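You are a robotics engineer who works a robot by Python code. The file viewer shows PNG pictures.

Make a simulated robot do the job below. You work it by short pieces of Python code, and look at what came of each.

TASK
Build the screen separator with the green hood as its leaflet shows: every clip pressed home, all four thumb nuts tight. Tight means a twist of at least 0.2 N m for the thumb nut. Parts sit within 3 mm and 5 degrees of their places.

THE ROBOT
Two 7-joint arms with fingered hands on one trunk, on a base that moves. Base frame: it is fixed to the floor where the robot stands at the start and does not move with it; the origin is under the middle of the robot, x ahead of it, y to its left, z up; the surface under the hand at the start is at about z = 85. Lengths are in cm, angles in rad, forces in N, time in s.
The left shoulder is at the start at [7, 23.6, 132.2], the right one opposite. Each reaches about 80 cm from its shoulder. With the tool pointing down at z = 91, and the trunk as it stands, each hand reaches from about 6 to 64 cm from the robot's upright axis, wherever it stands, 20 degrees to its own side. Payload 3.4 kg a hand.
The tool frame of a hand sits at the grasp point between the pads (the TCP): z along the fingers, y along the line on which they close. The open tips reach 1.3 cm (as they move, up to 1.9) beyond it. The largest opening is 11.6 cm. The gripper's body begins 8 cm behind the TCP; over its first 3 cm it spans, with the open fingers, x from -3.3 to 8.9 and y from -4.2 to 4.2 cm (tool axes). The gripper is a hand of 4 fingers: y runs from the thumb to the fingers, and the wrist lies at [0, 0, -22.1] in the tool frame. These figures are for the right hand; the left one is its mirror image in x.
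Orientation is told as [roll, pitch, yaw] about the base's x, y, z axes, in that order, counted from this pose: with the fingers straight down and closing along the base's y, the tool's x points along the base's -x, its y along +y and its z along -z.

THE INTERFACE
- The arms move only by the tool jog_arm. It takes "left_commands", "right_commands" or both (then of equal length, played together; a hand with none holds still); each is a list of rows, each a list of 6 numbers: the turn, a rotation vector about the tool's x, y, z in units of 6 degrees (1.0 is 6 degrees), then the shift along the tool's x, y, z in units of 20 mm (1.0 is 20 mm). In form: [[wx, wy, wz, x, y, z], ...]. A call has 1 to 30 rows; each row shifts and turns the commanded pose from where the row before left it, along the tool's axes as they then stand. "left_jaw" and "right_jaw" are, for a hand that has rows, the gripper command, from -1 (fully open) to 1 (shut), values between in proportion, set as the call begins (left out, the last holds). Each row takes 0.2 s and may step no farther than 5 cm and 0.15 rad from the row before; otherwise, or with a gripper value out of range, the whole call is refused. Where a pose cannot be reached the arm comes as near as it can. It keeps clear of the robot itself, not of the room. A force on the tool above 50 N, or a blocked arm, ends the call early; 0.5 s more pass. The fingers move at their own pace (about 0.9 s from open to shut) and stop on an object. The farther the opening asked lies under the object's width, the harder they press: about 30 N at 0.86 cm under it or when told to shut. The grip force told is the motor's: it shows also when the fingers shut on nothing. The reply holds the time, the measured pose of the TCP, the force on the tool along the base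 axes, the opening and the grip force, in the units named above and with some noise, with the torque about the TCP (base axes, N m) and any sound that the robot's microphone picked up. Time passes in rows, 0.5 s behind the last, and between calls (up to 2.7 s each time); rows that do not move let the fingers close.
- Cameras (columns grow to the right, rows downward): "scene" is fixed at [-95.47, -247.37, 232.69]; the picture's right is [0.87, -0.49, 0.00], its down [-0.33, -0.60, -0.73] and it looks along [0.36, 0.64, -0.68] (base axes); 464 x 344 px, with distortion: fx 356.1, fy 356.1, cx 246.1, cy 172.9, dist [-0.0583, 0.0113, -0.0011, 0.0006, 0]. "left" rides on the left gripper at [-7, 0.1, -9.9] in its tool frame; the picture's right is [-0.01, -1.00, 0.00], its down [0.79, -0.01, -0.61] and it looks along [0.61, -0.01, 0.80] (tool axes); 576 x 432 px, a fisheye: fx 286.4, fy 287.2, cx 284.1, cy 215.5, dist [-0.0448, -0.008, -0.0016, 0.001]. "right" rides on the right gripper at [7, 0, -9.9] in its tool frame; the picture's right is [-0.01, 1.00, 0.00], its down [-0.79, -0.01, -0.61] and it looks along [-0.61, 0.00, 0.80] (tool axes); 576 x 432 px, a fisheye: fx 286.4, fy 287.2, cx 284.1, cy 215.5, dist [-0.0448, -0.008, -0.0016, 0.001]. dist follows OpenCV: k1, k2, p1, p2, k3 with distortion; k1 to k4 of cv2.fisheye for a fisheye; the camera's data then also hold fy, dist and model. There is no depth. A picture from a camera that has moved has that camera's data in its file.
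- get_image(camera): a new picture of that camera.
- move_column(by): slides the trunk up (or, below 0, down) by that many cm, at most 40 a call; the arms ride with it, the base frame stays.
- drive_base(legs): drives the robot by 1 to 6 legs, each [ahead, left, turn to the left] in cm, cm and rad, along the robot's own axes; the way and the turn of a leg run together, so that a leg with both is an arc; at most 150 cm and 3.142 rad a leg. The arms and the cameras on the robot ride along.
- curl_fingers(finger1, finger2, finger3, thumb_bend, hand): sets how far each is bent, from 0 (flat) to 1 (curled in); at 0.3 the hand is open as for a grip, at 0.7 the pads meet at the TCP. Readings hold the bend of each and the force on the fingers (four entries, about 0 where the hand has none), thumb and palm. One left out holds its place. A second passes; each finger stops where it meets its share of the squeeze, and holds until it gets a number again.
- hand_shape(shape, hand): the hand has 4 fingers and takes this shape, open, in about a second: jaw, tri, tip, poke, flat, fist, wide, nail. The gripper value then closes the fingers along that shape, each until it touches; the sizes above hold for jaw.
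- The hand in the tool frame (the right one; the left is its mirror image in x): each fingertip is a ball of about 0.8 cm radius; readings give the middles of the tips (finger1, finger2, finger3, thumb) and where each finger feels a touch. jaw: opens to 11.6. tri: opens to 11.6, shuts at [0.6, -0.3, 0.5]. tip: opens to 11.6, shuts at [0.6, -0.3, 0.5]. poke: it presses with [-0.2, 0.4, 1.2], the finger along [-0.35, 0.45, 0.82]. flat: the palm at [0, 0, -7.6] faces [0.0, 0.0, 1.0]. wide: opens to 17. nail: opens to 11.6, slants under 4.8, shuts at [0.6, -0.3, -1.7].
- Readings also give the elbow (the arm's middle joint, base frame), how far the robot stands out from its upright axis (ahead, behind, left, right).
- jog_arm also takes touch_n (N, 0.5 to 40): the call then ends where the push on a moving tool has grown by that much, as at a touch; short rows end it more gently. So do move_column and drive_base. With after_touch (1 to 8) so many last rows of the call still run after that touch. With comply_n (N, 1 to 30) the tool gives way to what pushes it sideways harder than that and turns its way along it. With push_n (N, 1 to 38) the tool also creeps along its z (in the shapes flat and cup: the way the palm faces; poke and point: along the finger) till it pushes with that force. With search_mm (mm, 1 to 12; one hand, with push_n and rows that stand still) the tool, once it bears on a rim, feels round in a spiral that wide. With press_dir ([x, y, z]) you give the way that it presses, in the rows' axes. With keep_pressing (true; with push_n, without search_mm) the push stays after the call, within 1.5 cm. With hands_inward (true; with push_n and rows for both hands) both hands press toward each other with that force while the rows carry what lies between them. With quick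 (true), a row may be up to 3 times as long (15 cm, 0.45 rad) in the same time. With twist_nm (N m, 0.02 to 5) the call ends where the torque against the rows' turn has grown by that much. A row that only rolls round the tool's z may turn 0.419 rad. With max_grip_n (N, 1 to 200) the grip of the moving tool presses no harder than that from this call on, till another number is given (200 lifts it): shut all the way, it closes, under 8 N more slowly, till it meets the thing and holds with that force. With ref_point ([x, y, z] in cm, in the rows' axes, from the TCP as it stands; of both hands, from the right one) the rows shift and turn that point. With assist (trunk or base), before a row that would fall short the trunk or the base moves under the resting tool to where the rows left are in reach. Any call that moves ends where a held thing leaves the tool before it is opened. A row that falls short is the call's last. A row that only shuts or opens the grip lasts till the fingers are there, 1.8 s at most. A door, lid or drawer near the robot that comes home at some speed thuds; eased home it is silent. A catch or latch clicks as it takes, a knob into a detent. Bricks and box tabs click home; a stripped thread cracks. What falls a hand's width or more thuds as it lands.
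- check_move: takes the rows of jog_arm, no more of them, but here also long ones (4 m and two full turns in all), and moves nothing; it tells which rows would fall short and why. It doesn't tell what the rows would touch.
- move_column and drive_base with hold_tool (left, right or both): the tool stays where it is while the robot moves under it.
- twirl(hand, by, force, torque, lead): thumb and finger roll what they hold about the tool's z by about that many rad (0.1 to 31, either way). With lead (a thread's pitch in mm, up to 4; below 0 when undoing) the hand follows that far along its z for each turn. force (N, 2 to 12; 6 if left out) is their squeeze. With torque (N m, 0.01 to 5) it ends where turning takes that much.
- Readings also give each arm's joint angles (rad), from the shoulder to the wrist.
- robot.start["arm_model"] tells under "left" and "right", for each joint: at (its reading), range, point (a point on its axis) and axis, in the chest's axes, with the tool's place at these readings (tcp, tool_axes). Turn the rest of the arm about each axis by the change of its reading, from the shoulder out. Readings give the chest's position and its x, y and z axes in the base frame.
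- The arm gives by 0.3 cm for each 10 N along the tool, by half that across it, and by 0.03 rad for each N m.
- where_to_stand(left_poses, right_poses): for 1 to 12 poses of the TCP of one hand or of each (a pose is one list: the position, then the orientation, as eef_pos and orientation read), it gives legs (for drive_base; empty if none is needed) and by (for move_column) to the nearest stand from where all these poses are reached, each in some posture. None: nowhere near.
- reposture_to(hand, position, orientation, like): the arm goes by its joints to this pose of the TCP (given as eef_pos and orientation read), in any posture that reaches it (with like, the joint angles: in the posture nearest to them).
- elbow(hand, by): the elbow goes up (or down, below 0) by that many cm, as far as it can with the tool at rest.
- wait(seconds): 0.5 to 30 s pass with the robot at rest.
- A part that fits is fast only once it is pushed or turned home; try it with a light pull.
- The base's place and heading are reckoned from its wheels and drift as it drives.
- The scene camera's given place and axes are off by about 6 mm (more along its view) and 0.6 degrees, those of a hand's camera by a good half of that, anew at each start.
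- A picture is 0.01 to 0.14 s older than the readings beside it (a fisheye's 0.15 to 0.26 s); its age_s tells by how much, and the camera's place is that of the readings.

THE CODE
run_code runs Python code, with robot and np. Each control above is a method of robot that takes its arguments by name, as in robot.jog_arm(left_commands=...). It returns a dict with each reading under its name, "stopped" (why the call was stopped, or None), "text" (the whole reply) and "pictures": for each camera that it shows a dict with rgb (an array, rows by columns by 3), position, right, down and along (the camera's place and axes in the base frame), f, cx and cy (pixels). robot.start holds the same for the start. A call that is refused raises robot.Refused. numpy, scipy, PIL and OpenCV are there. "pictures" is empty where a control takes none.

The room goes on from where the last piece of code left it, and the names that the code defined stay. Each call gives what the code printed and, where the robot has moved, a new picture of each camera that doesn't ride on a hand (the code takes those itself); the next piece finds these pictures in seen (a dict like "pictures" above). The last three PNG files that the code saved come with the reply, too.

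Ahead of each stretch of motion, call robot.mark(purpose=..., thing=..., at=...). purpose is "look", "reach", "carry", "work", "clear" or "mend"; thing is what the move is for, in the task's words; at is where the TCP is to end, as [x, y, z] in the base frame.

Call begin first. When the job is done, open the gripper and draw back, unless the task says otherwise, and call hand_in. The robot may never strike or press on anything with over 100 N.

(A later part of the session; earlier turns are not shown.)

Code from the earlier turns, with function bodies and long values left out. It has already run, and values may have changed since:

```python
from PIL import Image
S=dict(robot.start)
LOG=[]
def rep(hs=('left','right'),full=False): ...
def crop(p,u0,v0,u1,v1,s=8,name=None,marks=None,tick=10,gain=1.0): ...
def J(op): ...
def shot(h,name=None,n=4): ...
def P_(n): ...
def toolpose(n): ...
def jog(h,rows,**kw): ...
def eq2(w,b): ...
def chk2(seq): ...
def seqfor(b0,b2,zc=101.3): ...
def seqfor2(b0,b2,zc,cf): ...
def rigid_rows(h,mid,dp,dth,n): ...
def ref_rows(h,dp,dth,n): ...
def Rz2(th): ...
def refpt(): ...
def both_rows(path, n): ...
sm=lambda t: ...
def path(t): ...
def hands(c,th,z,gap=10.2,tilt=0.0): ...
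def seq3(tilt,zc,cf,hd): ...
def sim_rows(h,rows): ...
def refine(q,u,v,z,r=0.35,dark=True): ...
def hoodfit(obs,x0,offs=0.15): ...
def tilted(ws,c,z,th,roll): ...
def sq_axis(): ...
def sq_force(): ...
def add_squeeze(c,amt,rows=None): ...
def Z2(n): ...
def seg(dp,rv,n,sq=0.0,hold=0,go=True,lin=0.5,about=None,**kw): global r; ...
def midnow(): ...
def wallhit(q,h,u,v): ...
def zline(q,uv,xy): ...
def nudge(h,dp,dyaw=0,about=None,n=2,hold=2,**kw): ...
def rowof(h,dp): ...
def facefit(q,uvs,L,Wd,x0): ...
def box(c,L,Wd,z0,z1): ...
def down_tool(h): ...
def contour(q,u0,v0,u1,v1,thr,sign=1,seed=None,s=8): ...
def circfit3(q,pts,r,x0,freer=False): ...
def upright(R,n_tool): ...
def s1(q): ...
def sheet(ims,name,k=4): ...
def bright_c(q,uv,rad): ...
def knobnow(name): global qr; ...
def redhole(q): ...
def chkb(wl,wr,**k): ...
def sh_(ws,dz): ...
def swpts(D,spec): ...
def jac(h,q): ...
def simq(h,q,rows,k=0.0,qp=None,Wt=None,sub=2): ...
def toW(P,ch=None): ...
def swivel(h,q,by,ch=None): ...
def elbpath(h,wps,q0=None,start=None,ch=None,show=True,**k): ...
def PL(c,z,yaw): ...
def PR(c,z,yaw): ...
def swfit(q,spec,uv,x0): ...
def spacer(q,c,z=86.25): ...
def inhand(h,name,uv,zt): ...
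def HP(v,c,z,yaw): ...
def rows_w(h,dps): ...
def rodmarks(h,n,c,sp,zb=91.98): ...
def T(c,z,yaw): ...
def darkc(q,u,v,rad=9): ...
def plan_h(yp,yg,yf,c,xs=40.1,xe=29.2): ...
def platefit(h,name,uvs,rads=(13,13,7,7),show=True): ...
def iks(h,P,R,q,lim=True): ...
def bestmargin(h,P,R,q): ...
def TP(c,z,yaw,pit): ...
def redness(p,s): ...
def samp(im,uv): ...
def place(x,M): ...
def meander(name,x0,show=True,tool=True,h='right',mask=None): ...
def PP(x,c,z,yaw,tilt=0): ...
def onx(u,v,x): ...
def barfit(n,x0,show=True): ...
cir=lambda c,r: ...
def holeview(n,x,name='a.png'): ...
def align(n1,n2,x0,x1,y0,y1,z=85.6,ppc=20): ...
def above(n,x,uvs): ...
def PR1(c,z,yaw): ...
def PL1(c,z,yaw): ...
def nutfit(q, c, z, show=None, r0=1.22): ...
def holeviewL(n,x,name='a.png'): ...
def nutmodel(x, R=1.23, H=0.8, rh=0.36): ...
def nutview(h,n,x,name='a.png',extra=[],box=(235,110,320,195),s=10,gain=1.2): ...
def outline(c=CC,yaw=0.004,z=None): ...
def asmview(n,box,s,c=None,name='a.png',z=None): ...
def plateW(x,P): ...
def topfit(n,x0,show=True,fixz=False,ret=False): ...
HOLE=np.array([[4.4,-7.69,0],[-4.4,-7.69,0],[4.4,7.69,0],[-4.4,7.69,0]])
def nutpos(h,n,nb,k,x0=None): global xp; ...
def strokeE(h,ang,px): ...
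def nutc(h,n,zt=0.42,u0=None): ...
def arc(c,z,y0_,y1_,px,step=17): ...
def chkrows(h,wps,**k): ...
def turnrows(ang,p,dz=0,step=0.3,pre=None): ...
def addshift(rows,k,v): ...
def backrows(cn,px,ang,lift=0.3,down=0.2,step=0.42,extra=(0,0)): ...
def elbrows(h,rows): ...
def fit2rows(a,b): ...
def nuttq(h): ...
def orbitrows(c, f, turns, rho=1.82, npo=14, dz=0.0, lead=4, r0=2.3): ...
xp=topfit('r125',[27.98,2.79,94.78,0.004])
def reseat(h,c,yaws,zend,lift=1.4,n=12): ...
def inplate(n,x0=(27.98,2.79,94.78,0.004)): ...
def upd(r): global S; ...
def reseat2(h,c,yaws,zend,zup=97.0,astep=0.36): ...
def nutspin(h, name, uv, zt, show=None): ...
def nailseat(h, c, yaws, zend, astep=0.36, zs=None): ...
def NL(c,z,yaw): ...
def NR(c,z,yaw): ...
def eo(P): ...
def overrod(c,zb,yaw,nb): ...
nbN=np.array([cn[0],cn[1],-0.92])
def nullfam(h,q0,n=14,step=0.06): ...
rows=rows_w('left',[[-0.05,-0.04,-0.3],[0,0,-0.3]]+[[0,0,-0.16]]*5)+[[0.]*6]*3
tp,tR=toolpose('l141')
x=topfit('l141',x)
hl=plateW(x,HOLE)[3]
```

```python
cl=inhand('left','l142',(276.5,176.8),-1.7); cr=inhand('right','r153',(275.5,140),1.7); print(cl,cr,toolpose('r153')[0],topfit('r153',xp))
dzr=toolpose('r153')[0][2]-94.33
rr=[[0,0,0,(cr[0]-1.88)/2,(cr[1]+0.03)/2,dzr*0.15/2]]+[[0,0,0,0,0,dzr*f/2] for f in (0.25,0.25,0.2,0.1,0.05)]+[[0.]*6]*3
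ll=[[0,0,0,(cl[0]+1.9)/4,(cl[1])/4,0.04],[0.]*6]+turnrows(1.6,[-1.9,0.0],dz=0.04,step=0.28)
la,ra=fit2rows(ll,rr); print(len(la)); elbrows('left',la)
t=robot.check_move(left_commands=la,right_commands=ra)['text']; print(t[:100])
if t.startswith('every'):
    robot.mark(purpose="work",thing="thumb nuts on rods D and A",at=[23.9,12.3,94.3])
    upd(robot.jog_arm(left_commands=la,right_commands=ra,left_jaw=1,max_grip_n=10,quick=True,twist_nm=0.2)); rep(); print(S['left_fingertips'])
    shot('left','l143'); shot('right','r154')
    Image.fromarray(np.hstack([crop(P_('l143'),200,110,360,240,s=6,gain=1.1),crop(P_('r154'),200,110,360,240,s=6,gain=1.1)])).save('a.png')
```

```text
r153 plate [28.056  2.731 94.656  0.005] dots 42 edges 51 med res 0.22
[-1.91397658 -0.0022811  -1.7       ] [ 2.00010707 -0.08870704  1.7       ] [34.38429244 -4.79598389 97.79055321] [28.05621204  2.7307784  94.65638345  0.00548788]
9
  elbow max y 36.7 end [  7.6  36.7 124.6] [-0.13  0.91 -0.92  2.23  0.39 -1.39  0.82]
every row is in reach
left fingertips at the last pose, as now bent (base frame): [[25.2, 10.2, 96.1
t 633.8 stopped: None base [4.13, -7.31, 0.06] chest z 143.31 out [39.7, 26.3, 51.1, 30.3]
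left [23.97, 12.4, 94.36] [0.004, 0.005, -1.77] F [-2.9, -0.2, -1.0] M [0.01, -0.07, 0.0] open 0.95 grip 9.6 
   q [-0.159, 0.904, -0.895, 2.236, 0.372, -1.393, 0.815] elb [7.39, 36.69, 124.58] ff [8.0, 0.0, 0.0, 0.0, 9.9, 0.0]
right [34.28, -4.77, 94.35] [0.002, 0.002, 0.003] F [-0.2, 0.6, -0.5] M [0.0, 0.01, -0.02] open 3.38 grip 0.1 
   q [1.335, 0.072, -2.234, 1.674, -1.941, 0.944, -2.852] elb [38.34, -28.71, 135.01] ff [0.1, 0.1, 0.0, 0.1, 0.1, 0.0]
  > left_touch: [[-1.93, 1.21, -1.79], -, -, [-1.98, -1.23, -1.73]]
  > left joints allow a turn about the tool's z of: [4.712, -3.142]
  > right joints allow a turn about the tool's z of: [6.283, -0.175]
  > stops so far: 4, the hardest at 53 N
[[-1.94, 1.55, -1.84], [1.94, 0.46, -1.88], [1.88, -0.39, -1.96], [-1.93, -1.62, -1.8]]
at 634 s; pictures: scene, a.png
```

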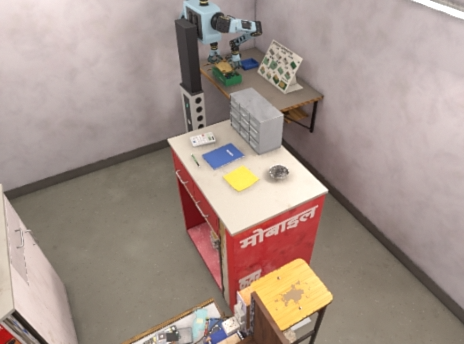

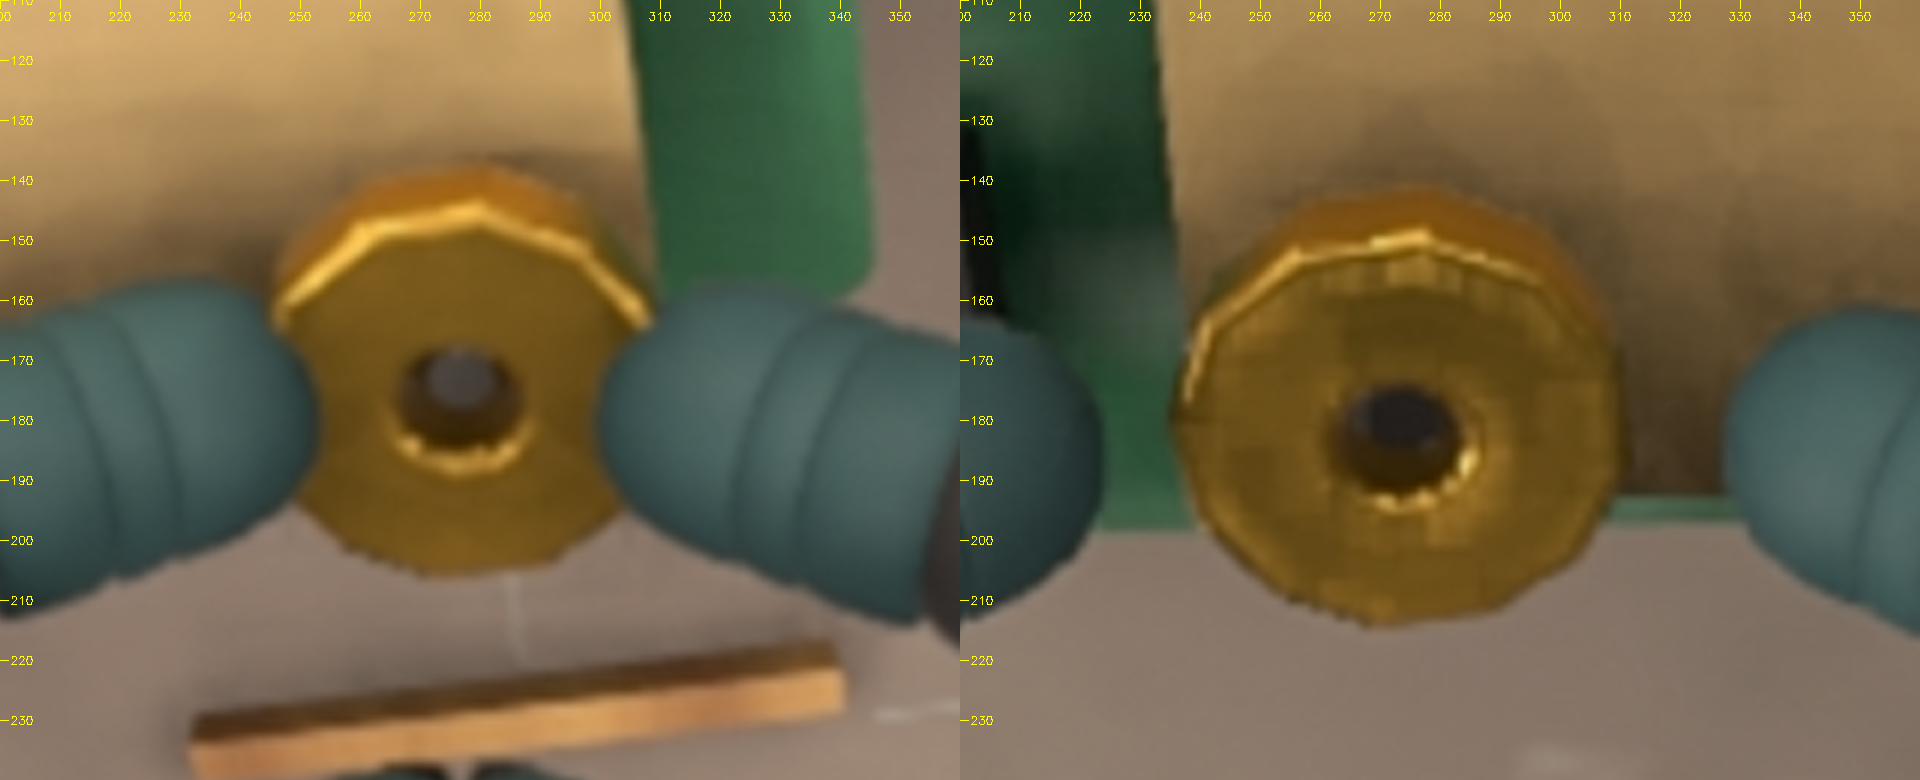

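```python
cr=inhand('right','r154',(273,183),-1.6); print(cr); x=topfit('r154',xp); print(x[2]-toolpose('r154')[0][2])
rr=[[0,0,0,(cr[0]-1.88)/2,(cr[1]+0.03)/2,0.06]]+[[0.]*6]*4+turnrows(6.1,[1.88,-0.03],dz=0.11,step=0.29)+[[0.]*6]*2
ll=[[0.]*6]*5+turnrows(3.3,[-1.9,0.0],dz=0.06,step=0.2)
la,ra=fit2rows(ll,rr); print(len(la)); e=elbrows('left',la)
t=robot.check_move(left_commands=la,right_commands=ra)['text']; print(t[:200])
if t.startswith('every') and e<37.25:
    robot.mark(purpose="work",thing="thumb nuts on rods D and A",at=[34.3,-4.5,94.1])
    upd(robot.jog_arm(left_commands=la,right_commands=ra,right_jaw=1,max_grip_n=12,quick=True,twist_nm=0.2)); rep(); print(S['left_fingertips'],S['right_fingertips'])
    shot('left','l144'); shot('right','r155')
    Image.fromarray(np.hstack([crop(P_('l144'),200,110,360,240,s=6,gain=1.1),crop(P_('r155'),200,110,360,240,s=6,gain=1.1)])).save('a.png')
```

```text
[ 1.88442929 -0.08119528 -1.6       ]
r154 plate [27.922  2.764 94.695  0.007] dots 40 edges 27 med res 0.17
0.38453402994593944
30
  elbow max y 37.1 end [ 18.   37.  126.8] [ 0.55  0.91 -1.69  2.23  0.47 -1.31 -2.04]
every row is in reach
left fingertips at the last pose, as now bent (base frame): [[22.1, 11.0, 96.1], [21.8, 7.1, 96.2], [22.6, 6.8, 96.2], [25.1, 9.9, 96.1]]
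right fingertips at the last pose, as no
t 640.0 stopped: None base [4.13, -7.31, 0.06] chest z 143.23 out [35.0, 26.3, 49.8, 33.3]
left [22.89, 8.7, 94.36] [0.006, -0.003, 1.211] F [1.1, -1.0, 0.9] M [0.06, 0.05, 0.0] open 0.92 grip 11.8 
   q [0.538, 0.906, -1.665, 2.218, 0.482, -1.318, -2.056] elb [17.85, 37.09, 126.48] ff [11.4, 0.0, 0.0, 0.1, 13.3, 0.1]
right [34.25, -4.56, 94.19] [-0.002, 0.006, 0.178] F [-1.7, 1.3, 6.7] M [-0.03, 0.1, 0.01] open 1.25 grip 12.2 
   q [0.407, 0.225, -1.239, 1.662, -2.681, 1.592, 2.67] elb [24.16, -33.19, 118.66] ff [12.9, 0.1, 0.0, 0.1, 11.7, 0.0]
  > left_touch: [[-1.89, 1.23, -1.75], -, -, [-1.73, -1.15, -1.74]]
  > right_touch: [[1.72, 1.17, -1.69], -, -, [1.85, -1.05, -1.72]]
  > left joints allow a turn about the tool's z of: [1.571, -6.283]
  > right joints allow a turn about the tool's z of: [0.524, -6.283]
  > stops so far: 4, the hardest at 53 N
[[-1.94, 1.55, -1.84], [1.92, 0.43, -1.98], [1.88, -0.39, -1.96], [-1.92, -1.49, -1.76]] [[1.88, 1.73, -1.92], [-1.79, 0.6, -1.9], [-1.89, -0.54, -1.88], [1.95, -1.63, -1.95]]
at 640 s; pictures: scene, a.png
```

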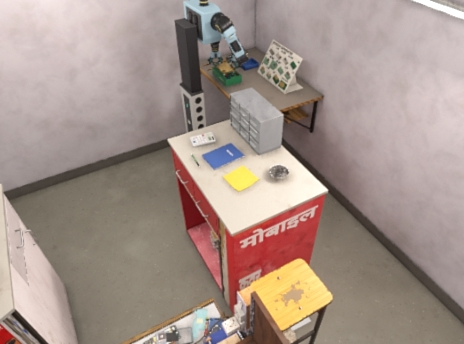

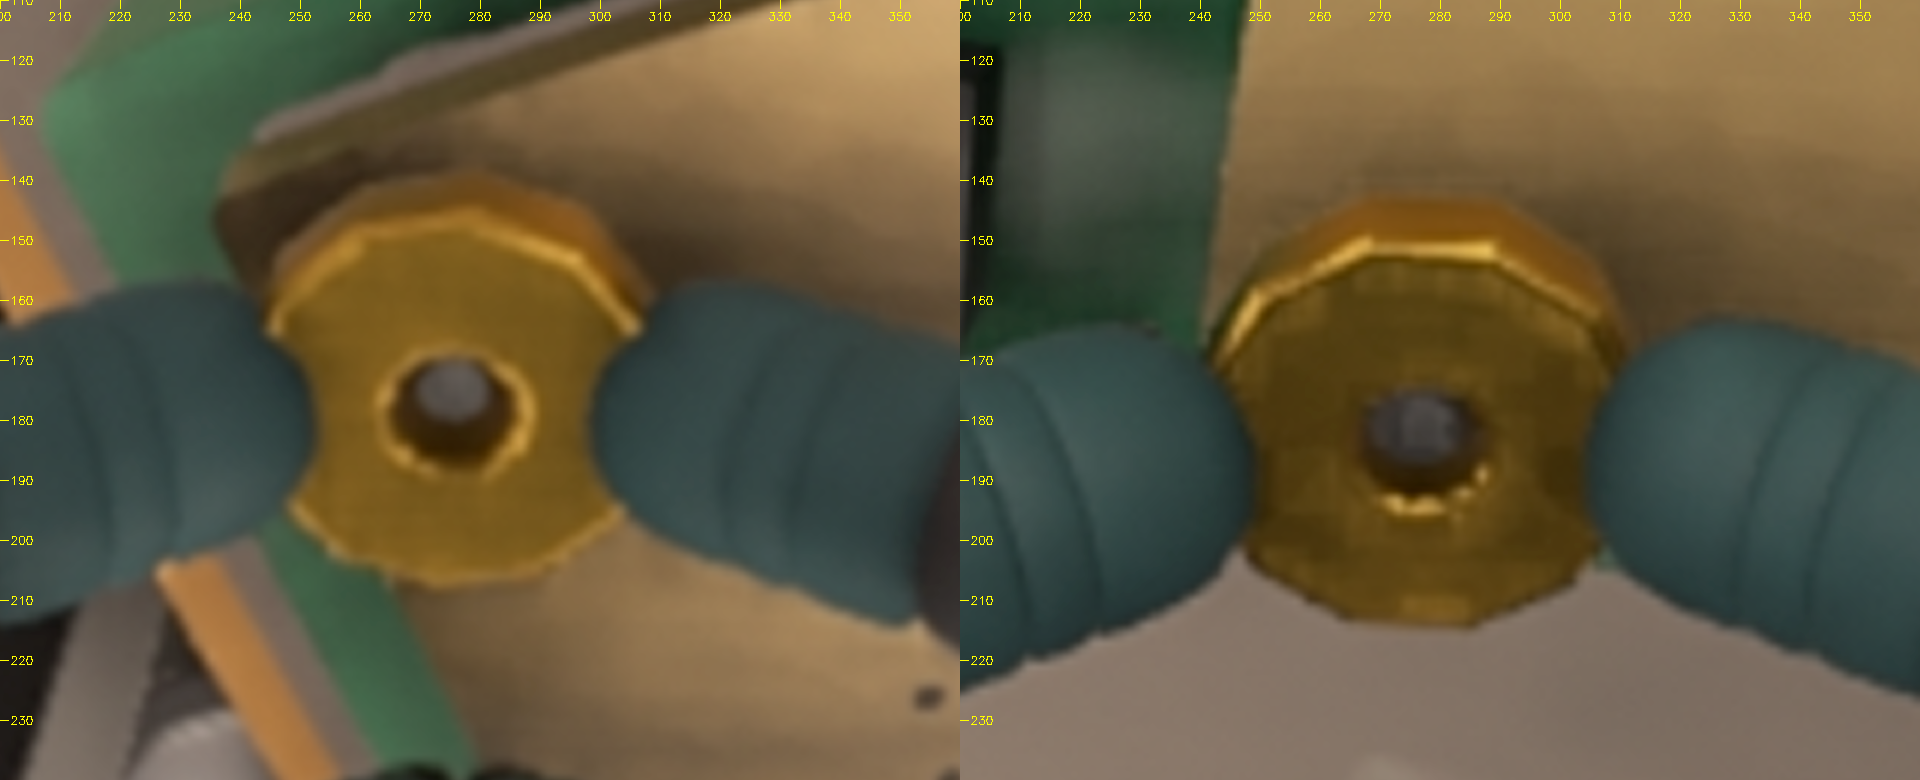

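```python
def back2(h,cn,ang,lift=0.25,down=0.1,step=0.40):
    px=1.88 if h=='right' else -1.9
    return [[0.]*6,[0,0,0,(cn[0]-px)/2,cn[1]/2,-lift/2]]+turnrows(-ang,[px,0],step=step)+[[0,0,0,0,0,down/2]]+[[0.]*6]*3
cl=inhand('left','l144',(275.5,178),-1.75); cr=inhand('right','r155',(277,183.5),-1.65); print(cl,cr)
rr=back2('right',cr,6.1,lift=0.3,down=0.05)
for a in (5.9,5.7,5.4,5.1,4.9):
    ll=back2('left',cl,a,lift=0.1,down=0.15); la,ra=fit2rows(ll,rr); e=elbrows('left',la)
    t=robot.check_move(left_commands=la,right_commands=ra)['text']; print(a,t[:200])
    if t.startswith('every'): break
```

```text
[-1.89558168  0.03027333 -1.75      ] [ 1.89438928  0.04692948 -1.65      ]
  elbow max y 37.3 end [ -5.9  20.4 120.7] [-0.69  0.21 -0.39  2.23 -0.1  -1.53  2.78]
5.9 every row is in reach
left fingertips at the last pose, as now bent (base frame): [[22.3, 11.6, 96.0], [20.7, 8.0, 96.1], [21.3, 7.4, 96.1], [24.6, 9.5, 96.0]]
right fingertips at the last pose, as no
at 640 s; pictures: scene
```

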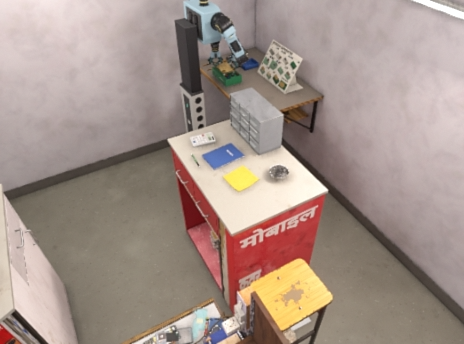

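```python
ll=back2('left',cl,5.9,lift=0.0,down=0.05); la,ra=fit2rows(ll,rr); e=elbrows('left',la)
robot.mark(purpose="reach",thing="thumb nuts on rods D and A",at=[34.3,-4.8,94.2])
upd(robot.jog_arm(left_commands=la,right_commands=ra,left_jaw=J(3.5),right_jaw=J(3.5),quick=True)); rep()
shot('left','l145'); shot('right','r156')
for n in ('l145','r156'): x=topfit(n,xp); print('  plate - tcp',round(x[2]-toolpose(n)[0][2],2))
Image.fromarray(np.hstack([crop(P_('l145'),200,110,360,240,s=6,gain=1.1),crop(P_('r156'),200,110,360,240,s=6,gain=1.1)])).save('a.png')
```

```text
elbow max y 37.2 end [ -5.9  20.3 120.7] [-0.69  0.2  -0.39  2.23 -0.1  -1.53  2.77]
t 647.4 stopped: None base [4.13, -7.31, 0.06] chest z 143.21 out [39.8, 26.3, 32.2, 30.1]
left [22.32, 8.95, 94.33] [0.001, -0.002, 0.829] F [1.4, -0.6, -0.5] M [0.03, 0.03, -0.03] open 3.46 grip 0.1 
   q [-0.726, 0.126, -0.353, 2.236, -0.147, -1.513, 2.697] elb [-6.44, 18.22, 120.84] ff [0.0, 0.0, 0.1, 0.0, 0.0, 0.0]
right [34.3, -4.89, 94.3] [0.001, 0.009, -0.001] F [-0.2, 0.4, 0.2] M [-0.01, 0.01, -0.01] open 3.6 grip 0.0 
   q [1.415, 0.003, -2.32, 1.674, -1.864, 0.857, -2.812] elb [39.02, -26.97, 137.16] ff [0.1, 0.0, 0.0, 0.0, 0.0, 0.1]
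  > left joints allow a turn about the tool's z of: [6.283, -0.524]
  > right joints allow a turn about the tool's z of: [6.283, -0.175]
  > stops so far: 4, the hardest at 53 N
l145 plate [27.984  2.753 94.789  0.003] dots 12 edges 37 med res 0.3
  plate - tcp 0.54
r156 plate [27.94   2.667 94.776  0.005] dots 40 edges 28 med res 0.21
  plate - tcp 0.44
at 647 s; pictures: scene, a.png
```

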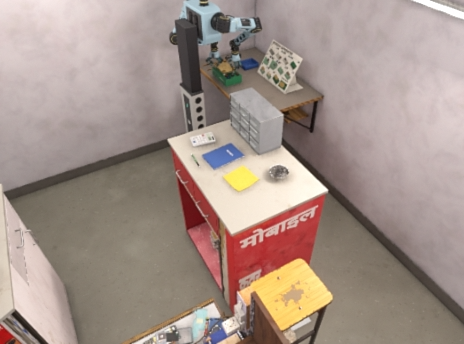

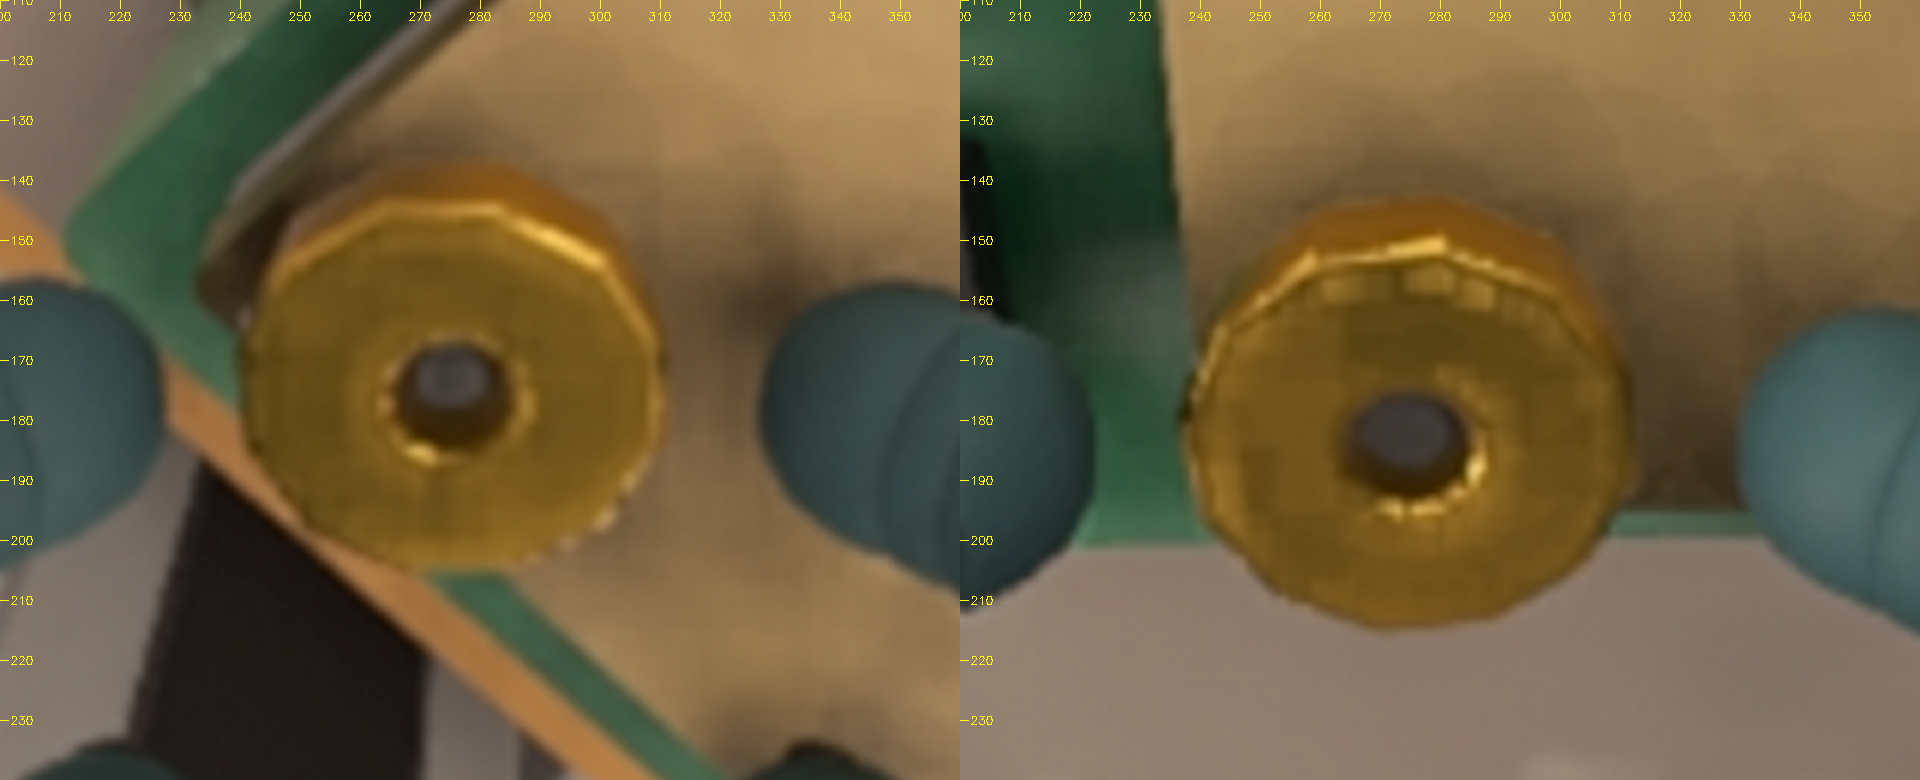

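```python
def stroke(h,cn,ang,down,dz,n=22):
    px=1.88 if h=='right' else -1.9
    return [[0,0,0,(cn[0]-px)/2,cn[1]/2,down/2]]+[[0.]*6]*4+turnrows(ang,[px,0.0],dz=dz,step=ang/(n-1)+1e-6)+[[0.]*6]*2
cl=inhand('left','l145',(275.3,176),-1.75); cr=inhand('right','r156',(275,184),-1.55); print(cl,cr)
la,ra=fit2rows(stroke('left',cl,5.8,0.03,0.10),stroke('right',cr,6.1,0.18,0.09)); print(len(la)); e=elbrows('left',la)
t=robot.check_move(left_commands=la,right_commands=ra)['text']; print(t[:60])
if t.startswith('every') and e<37.25:
    robot.mark(purpose="work",thing="thumb nuts on rods D and A",at=[34.3,-4.5,94.0])
    upd(robot.jog_arm(left_commands=la,right_commands=ra,left_jaw=1,right_jaw=1,max_grip_n=12,quick=True,twist_nm=0.22)); rep(); print(S['left_fingertips'],S['right_fingertips'])
    shot('left','l146'); shot('right','r157')
    Image.fromarray(np.hstack([crop(P_('l146'),200,110,360,240,s=6,gain=1.1),crop(P_('r157'),200,110,360,240,s=6,gain=1.1)])).save('a.png')
```

```text
[-1.97317717  0.03641478 -1.75      ] [ 1.81633305 -0.02105107 -1.55      ]
29
  elbow max y 36.9 end [ 17.5  36.9 126.4] [ 0.51  0.9  -1.64  2.21  0.47 -1.32 -1.97]
every row is in reach
left fingertips at the last pose, as n
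t 653.5 stopped: None base [4.13, -7.31, 0.06] chest z 143.06 out [34.9, 26.3, 49.7, 33.2]
left [23.0, 8.63, 94.31] [0.001, 0.0, 1.308] F [0.9, -2.5, -0.9] M [0.0, 0.03, 0.0] open 1.29 grip 12.2 
   q [0.48, 0.913, -1.604, 2.222, 0.469, -1.325, -1.991] elb [17.19, 36.97, 126.07] ff [7.8, 0.0, 0.0, 0.0, 9.4, 0.1]
right [34.2, -4.59, 94.22] [-0.005, 0.004, 0.177] F [-2.2, 0.4, 1.5] M [-0.01, -0.02, 0.07] open 1.27 grip 12.2 
   q [0.403, 0.22, -1.237, 1.66, -2.69, 1.595, 2.67] elb [24.13, -33.14, 118.42] ff [9.2, 0.0, 0.1, 0.0, 9.7, 0.0]
  > left_touch: [[-1.99, 1.09, -1.77], -, -, [-1.83, -1.26, -1.82]]
  > right_touch: [[1.84, 1.13, -1.68], -, -, [1.82, -1.22, -1.69]]
  > left joints allow a turn about the tool's z of: [1.571, -6.109]
  > right joints allow a turn about the tool's z of: [0.524, -6.283]
  > stops so far: 4, the hardest at 53 N
[[-1.98, 1.68, -1.74], [1.88, 0.61, -1.88], [1.92, -0.45, -1.88], [-1.91, -1.72, -1.77]] [[1.89, 1.54, -1.91], [-1.88, 0.45, -1.9], [-1.86, -0.61, -1.98], [1.91, -1.73, -1.81]]
at 654 s; pictures: scene, a.png
```

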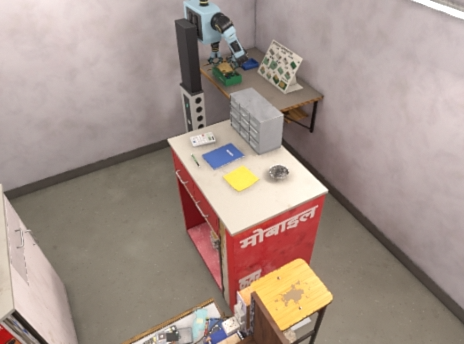

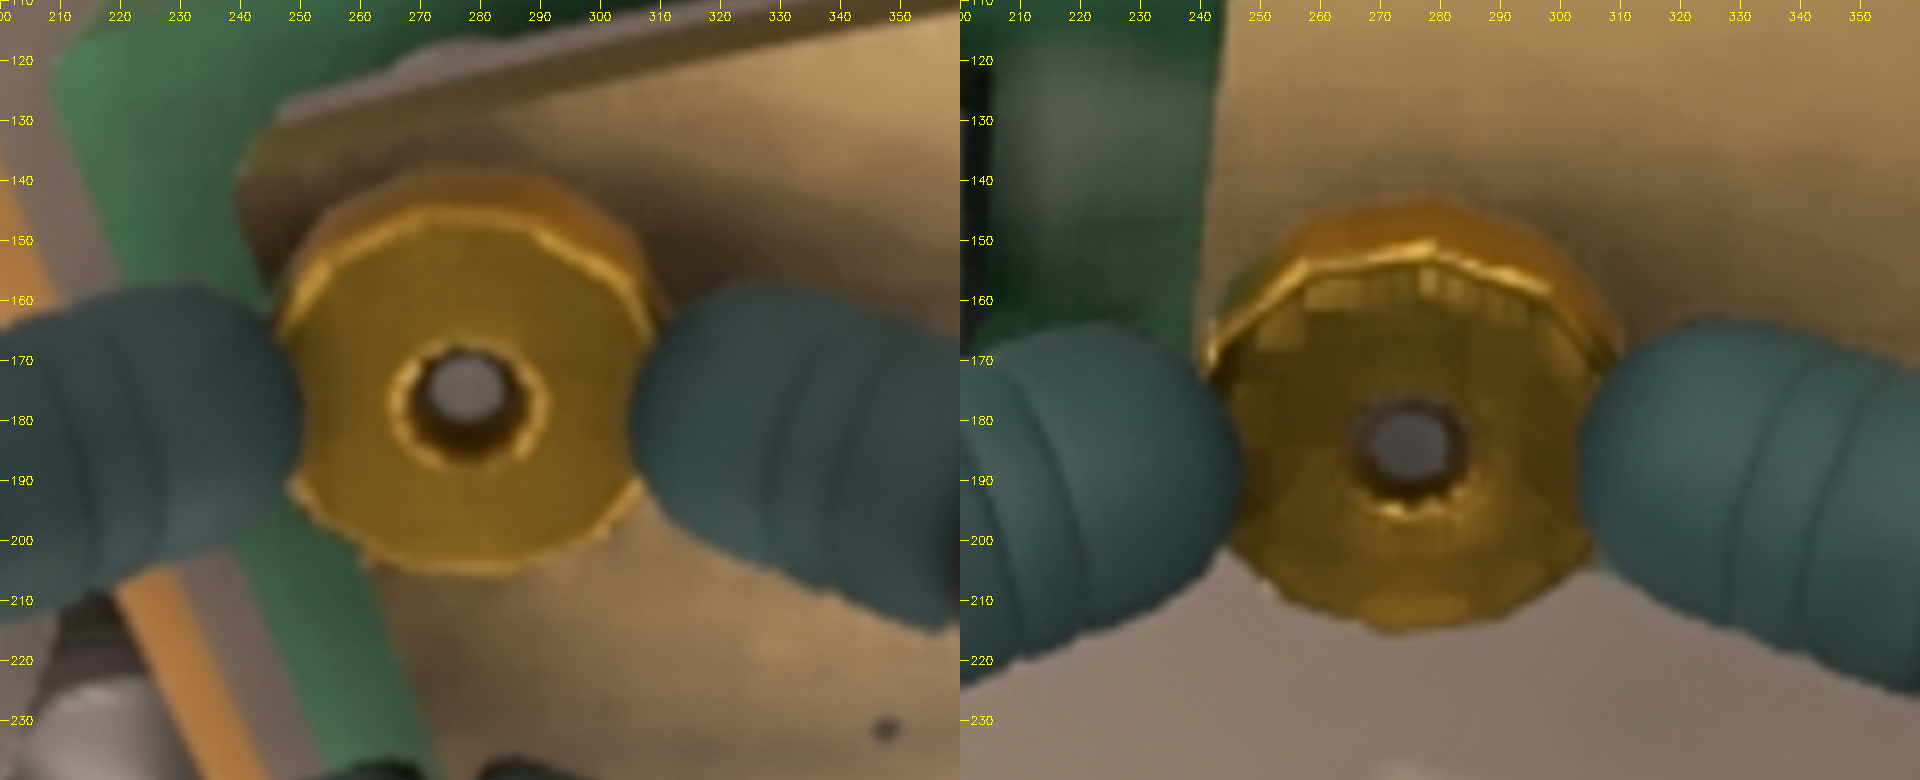

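```python
cl=inhand('left','l146',(278,177),-1.7); cr=inhand('right','r157',(275,184.5),-1.6); print(cl,cr)
la,ra=fit2rows(back2('left',cl,5.8,lift=0.0,down=0.05),back2('right',cr,6.1,lift=0.15,down=0.1)); e=elbrows('left',la)
t=robot.check_move(left_commands=la,right_commands=ra)['text']; print(t[:60])
if t.startswith('every') and e<37.3:
    robot.mark(purpose="reach",thing="thumb nuts on rods D and A",at=[34.3,-4.8,94.1])
    upd(robot.jog_arm(left_commands=la,right_commands=ra,left_jaw=J(3.5),right_jaw=J(3.5),quick=True)); rep()
    shot('left','l147'); shot('right','r158')
    for n in ('l147','r158'): x=topfit(n,xp); print('  plate - tcp',round(x[2]-toolpose(n)[0][2],2))
    Image.fromarray(np.hstack([crop(P_('l147'),200,110,360,240,s=6,gain=1.1),crop(P_('r158'),200,110,360,240,s=6,gain=1.1)])).save('a.png')
```

```text
[-1.90654203 -0.05303534 -1.7       ] [ 1.82799153 -0.01934215 -1.6       ]
  elbow max y 37.0 end [ -6.7  18.4 120.8] [-0.72  0.14 -0.35  2.24 -0.13 -1.51  2.7 ]
every row is in reach
left fingertips at the last pose, as n
t 658.9 stopped: None base [4.13, -7.31, 0.06] chest z 143.07 out [39.8, 26.3, 31.0, 30.1]
left [22.29, 9.09, 94.25] [0.0, 0.0, 0.833] F [0.0, 0.0, -0.6] M [0.01, 0.03, 0.0] open 3.46 grip 0.1 
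   q [-0.742, 0.082, -0.325, 2.234, -0.161, -1.503, 2.649] elb [-6.95, 16.99, 121.02] ff [0.0, 0.0, 0.1, 0.0, 0.0, 0.0]
right [34.27, -4.86, 94.2] [0.003, 0.004, -0.006] F [0.1, -0.3, 0.0] M [0.03, -0.01, -0.02] open 3.47 grip 0.1 
   q [1.41, 0.007, -2.318, 1.672, -1.869, 0.857, -2.812] elb [38.91, -27.14, 136.83] ff [0.1, 0.1, 0.0, 0.0, 0.0, 0.0]
  > left joints allow a turn about the tool's z of: [6.283, -0.524]
  > right joints allow a turn about the tool's z of: [6.283, -0.175]
  > stops so far: 4, the hardest at 53 N
l147 plate [27.952  2.728 94.86   0.002] dots 11 edges 36 med res 0.34
  plate - tcp 0.64
r158 plate [27.923  2.753 94.723  0.004] dots 39 edges 27 med res 0.18
  plate - tcp 0.49
at 659 s; pictures: scene, a.png
```

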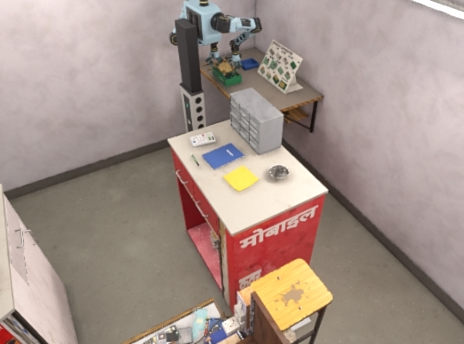

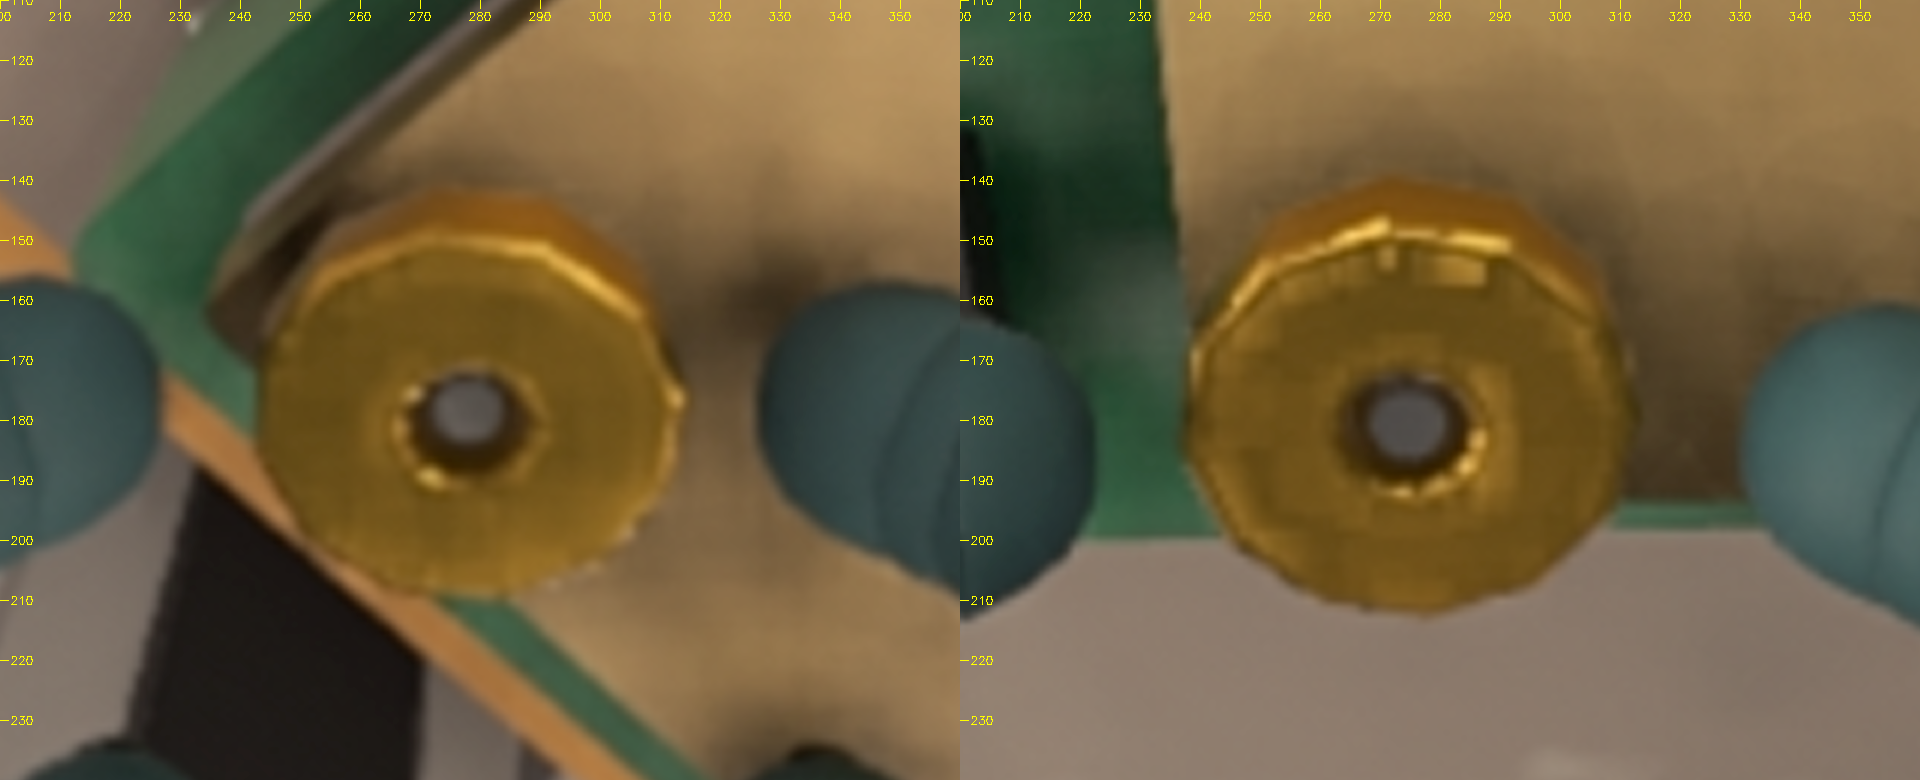

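```python
cl=inhand('left','l147',(278,180.7),-1.7); cr=inhand('right','r158',(275,181.3),-1.5); print(cl,cr)
la,ra=fit2rows(stroke('left',cl,5.8,0.05,0.10),stroke('right',cr,6.1,0.2,0.07)); print(len(la)); e=elbrows('left',la)
t=robot.check_move(left_commands=la,right_commands=ra)['text']; print(t[:60])
if t.startswith('every') and e<37.25:
    robot.mark(purpose="work",thing="thumb nuts on rods D and A",at=[34.3,-4.5,94.0])
    upd(robot.jog_arm(left_commands=la,right_commands=ra,left_jaw=1,right_jaw=1,max_grip_n=14,quick=True,twist_nm=0.22)); rep(); print(S['left_fingertips'],S['right_fingertips'])
    shot('left','l148'); shot('right','r159')
    Image.fromarray(np.hstack([crop(P_('l148'),200,110,360,240,s=6,gain=1.1),crop(P_('r159'),200,110,360,240,s=6,gain=1.1)])).save('a.png')
```

```text
[-1.76103997 -0.05259919 -1.7       ] [ 1.88699147 -0.02048991 -1.5       ]
29
  elbow max y 36.8 end [ 17.2  36.8 126. ] [ 0.49  0.9  -1.62  2.21  0.46 -1.32 -1.98]
every row is in reach
left fingertips at the last pose, as n
t 664.9 stopped: None base [4.13, -7.31, 0.06] chest z 143.06 out [35.0, 26.3, 49.6, 33.2]
left [23.14, 8.67, 94.05] [-0.001, 0.001, 1.309] F [-2.7, -0.6, 0.6] M [-0.02, 0.0, 0.06] open 1.22 grip 13.8 
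   q [0.463, 0.909, -1.588, 2.213, 0.463, -1.325, -1.997] elb [17.25, 37.05, 126.23] ff [12.9, 0.1, 0.1, 0.1, 10.7, 0.0]
right [34.29, -4.4, 93.84] [0.007, 0.002, 0.182] F [-2.5, -1.8, 0.0] M [0.04, -0.04, 0.03] open 1.29 grip 13.5 
   q [0.384, 0.216, -1.218, 1.653, -2.705, 1.583, 2.646] elb [23.61, -33.18, 118.34] ff [12.2, 0.0, 0.1, 0.0, 12.9, 0.0]
  > left_touch: [[-1.88, 1.13, -1.71], -, -, [-1.75, -1.24, -1.71]]
  > right_touch: [[1.89, 1.06, -1.82], -, -, [1.92, -1.23, -1.95]]
  > left joints allow a turn about the tool's z of: [1.571, -5.934]
  > right joints allow a turn about the tool's z of: [0.349, -6.283]
  > stops so far: 4, the hardest at 53 N
[[-1.85, 1.74, -1.76], [1.84, 0.47, -1.83], [1.92, -0.52, -1.91], [-1.9, -1.75, -1.8]] [[1.87, 1.62, -1.79], [-1.9, 0.53, -1.92], [-1.98, -0.58, -1.86], [1.91, -1.74, -1.93]]
at 665 s; pictures: scene, a.png
```

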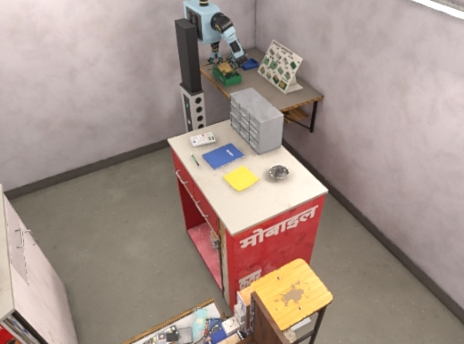

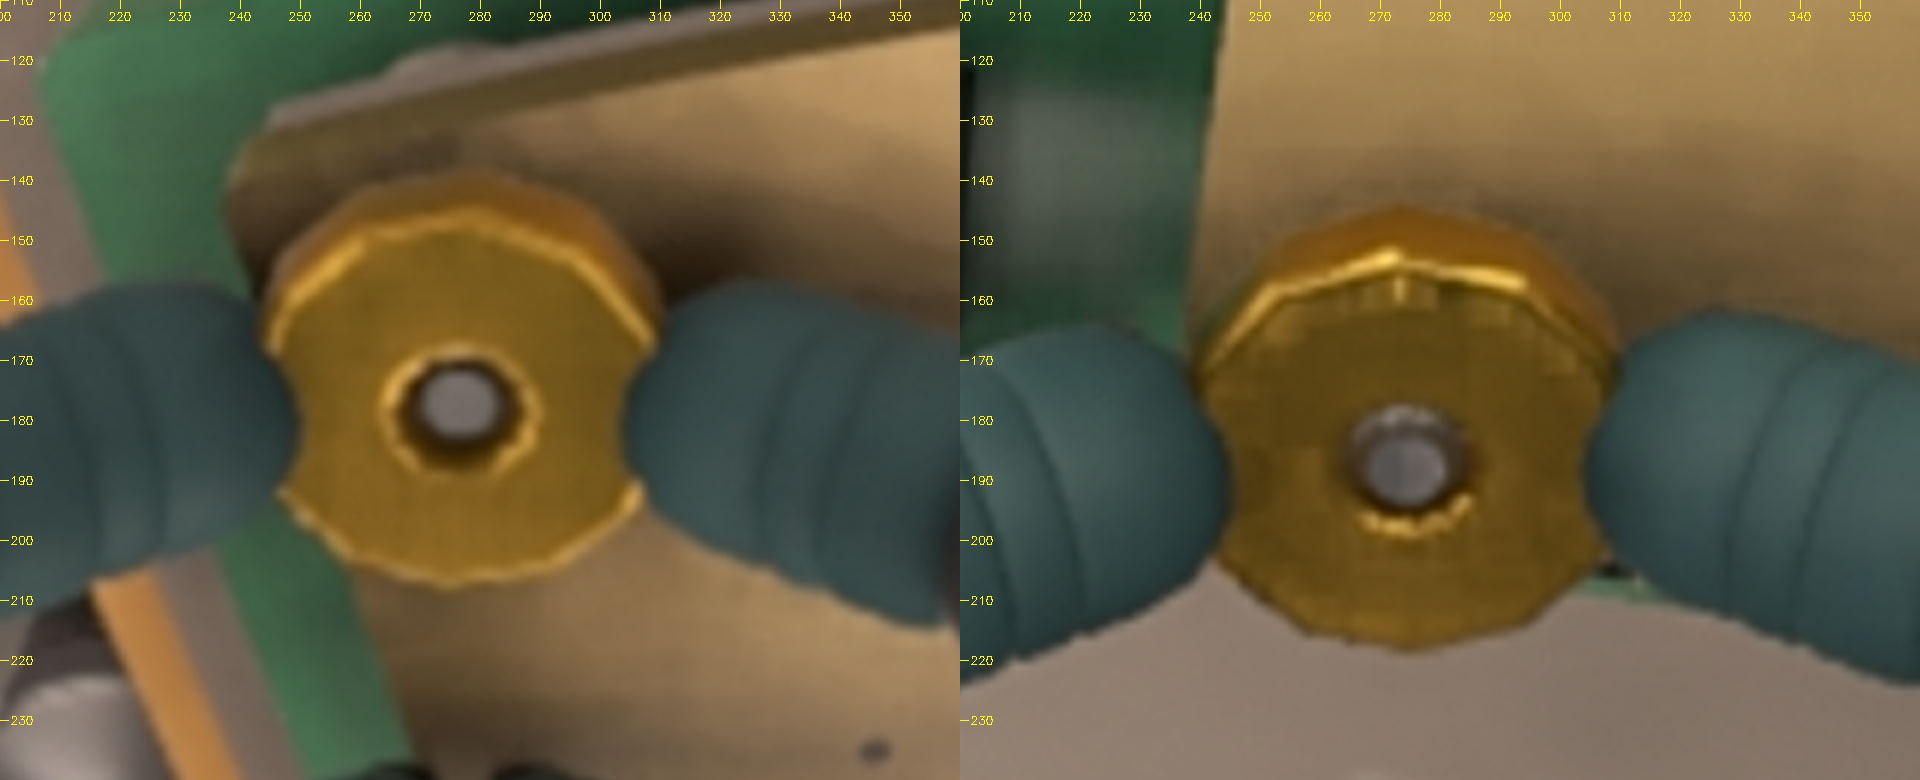

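```python
cl=inhand('left','l148',(276.5,178.3),-1.75); cr=inhand('right','r159',(274.5,186.5),-1.8); print(cl,cr)
la,ra=fit2rows(back2('left',cl,5.8,lift=0.15,down=0.12),back2('right',cr,5.4,lift=0.45,down=0.2)); e=elbrows('left',la)
t=robot.check_move(left_commands=la,right_commands=ra)['text']; print(t[:60])
if t.startswith('every') and e<37.3:
    robot.mark(purpose="reach",thing="thumb nuts on rods D and A",at=[34.0,-5.8,94.1])
    upd(robot.jog_arm(left_commands=la,right_commands=ra,left_jaw=J(3.5),right_jaw=J(3.5),quick=True)); rep()
    shot('left','l149'); shot('right','r160')
    for n in ('l149','r160'): x=topfit(n,xp); print('  plate - tcp',round(x[2]-toolpose(n)[0][2],2))
    Image.fromarray(np.hstack([crop(P_('l149'),200,110,360,240,s=6,gain=1.1),crop(P_('r160'),200,110,360,240,s=6,gain=1.1)])).save('a.png')
```

```text
[-1.884118   -0.00340504 -1.75      ] [ 1.87683345 -0.02801541 -1.8       ]
  elbow max y 36.9 end [ -7.   17.4 121. ] [-0.74  0.1  -0.34  2.23 -0.15 -1.5   2.67]
every row is in reach
left fingertips at the last pose, as n
t 670.2 stopped: None base [4.13, -7.31, 0.06] chest z 143.27 out [39.8, 26.3, 30.8, 30.5]
left [22.17, 8.86, 94.18] [0.004, 0.0, 0.829] F [0.4, 0.4, -0.4] M [-0.01, -0.01, 0.01] open 3.35 grip 0.1 
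   q [-0.744, 0.075, -0.33, 2.231, -0.171, -1.503, 2.649] elb [-7.13, 16.68, 121.68] ff [0.0, 0.0, 0.0, 0.0, 0.1, 0.0]
right [33.88, -5.89, 94.2] [-0.003, 0.004, -0.704] F [0.7, -1.0, 0.8] M [0.0, -0.03, 0.0] open 3.42 grip 0.0 
   q [1.337, 0.105, -2.246, 1.714, -1.97, 0.941, -2.128] elb [38.65, -29.41, 135.18] ff [0.1, 0.0, 0.1, 0.0, 0.0, 0.0]
  > left joints allow a turn about the tool's z of: [6.283, -0.524]
  > right joints allow a turn about the tool's z of: [5.76, -0.873]
  > stops so far: 4, the hardest at 53 N
l149 plate [27.912  2.714 94.75   0.001] dots 11 edges 38 med res 0.3
  plate - tcp 0.63
r160 plate [27.93   2.81  94.838  0.011] dots 4 edges 37 med res 0.2
  plate - tcp 0.57
at 670 s; pictures: scene, a.png
```

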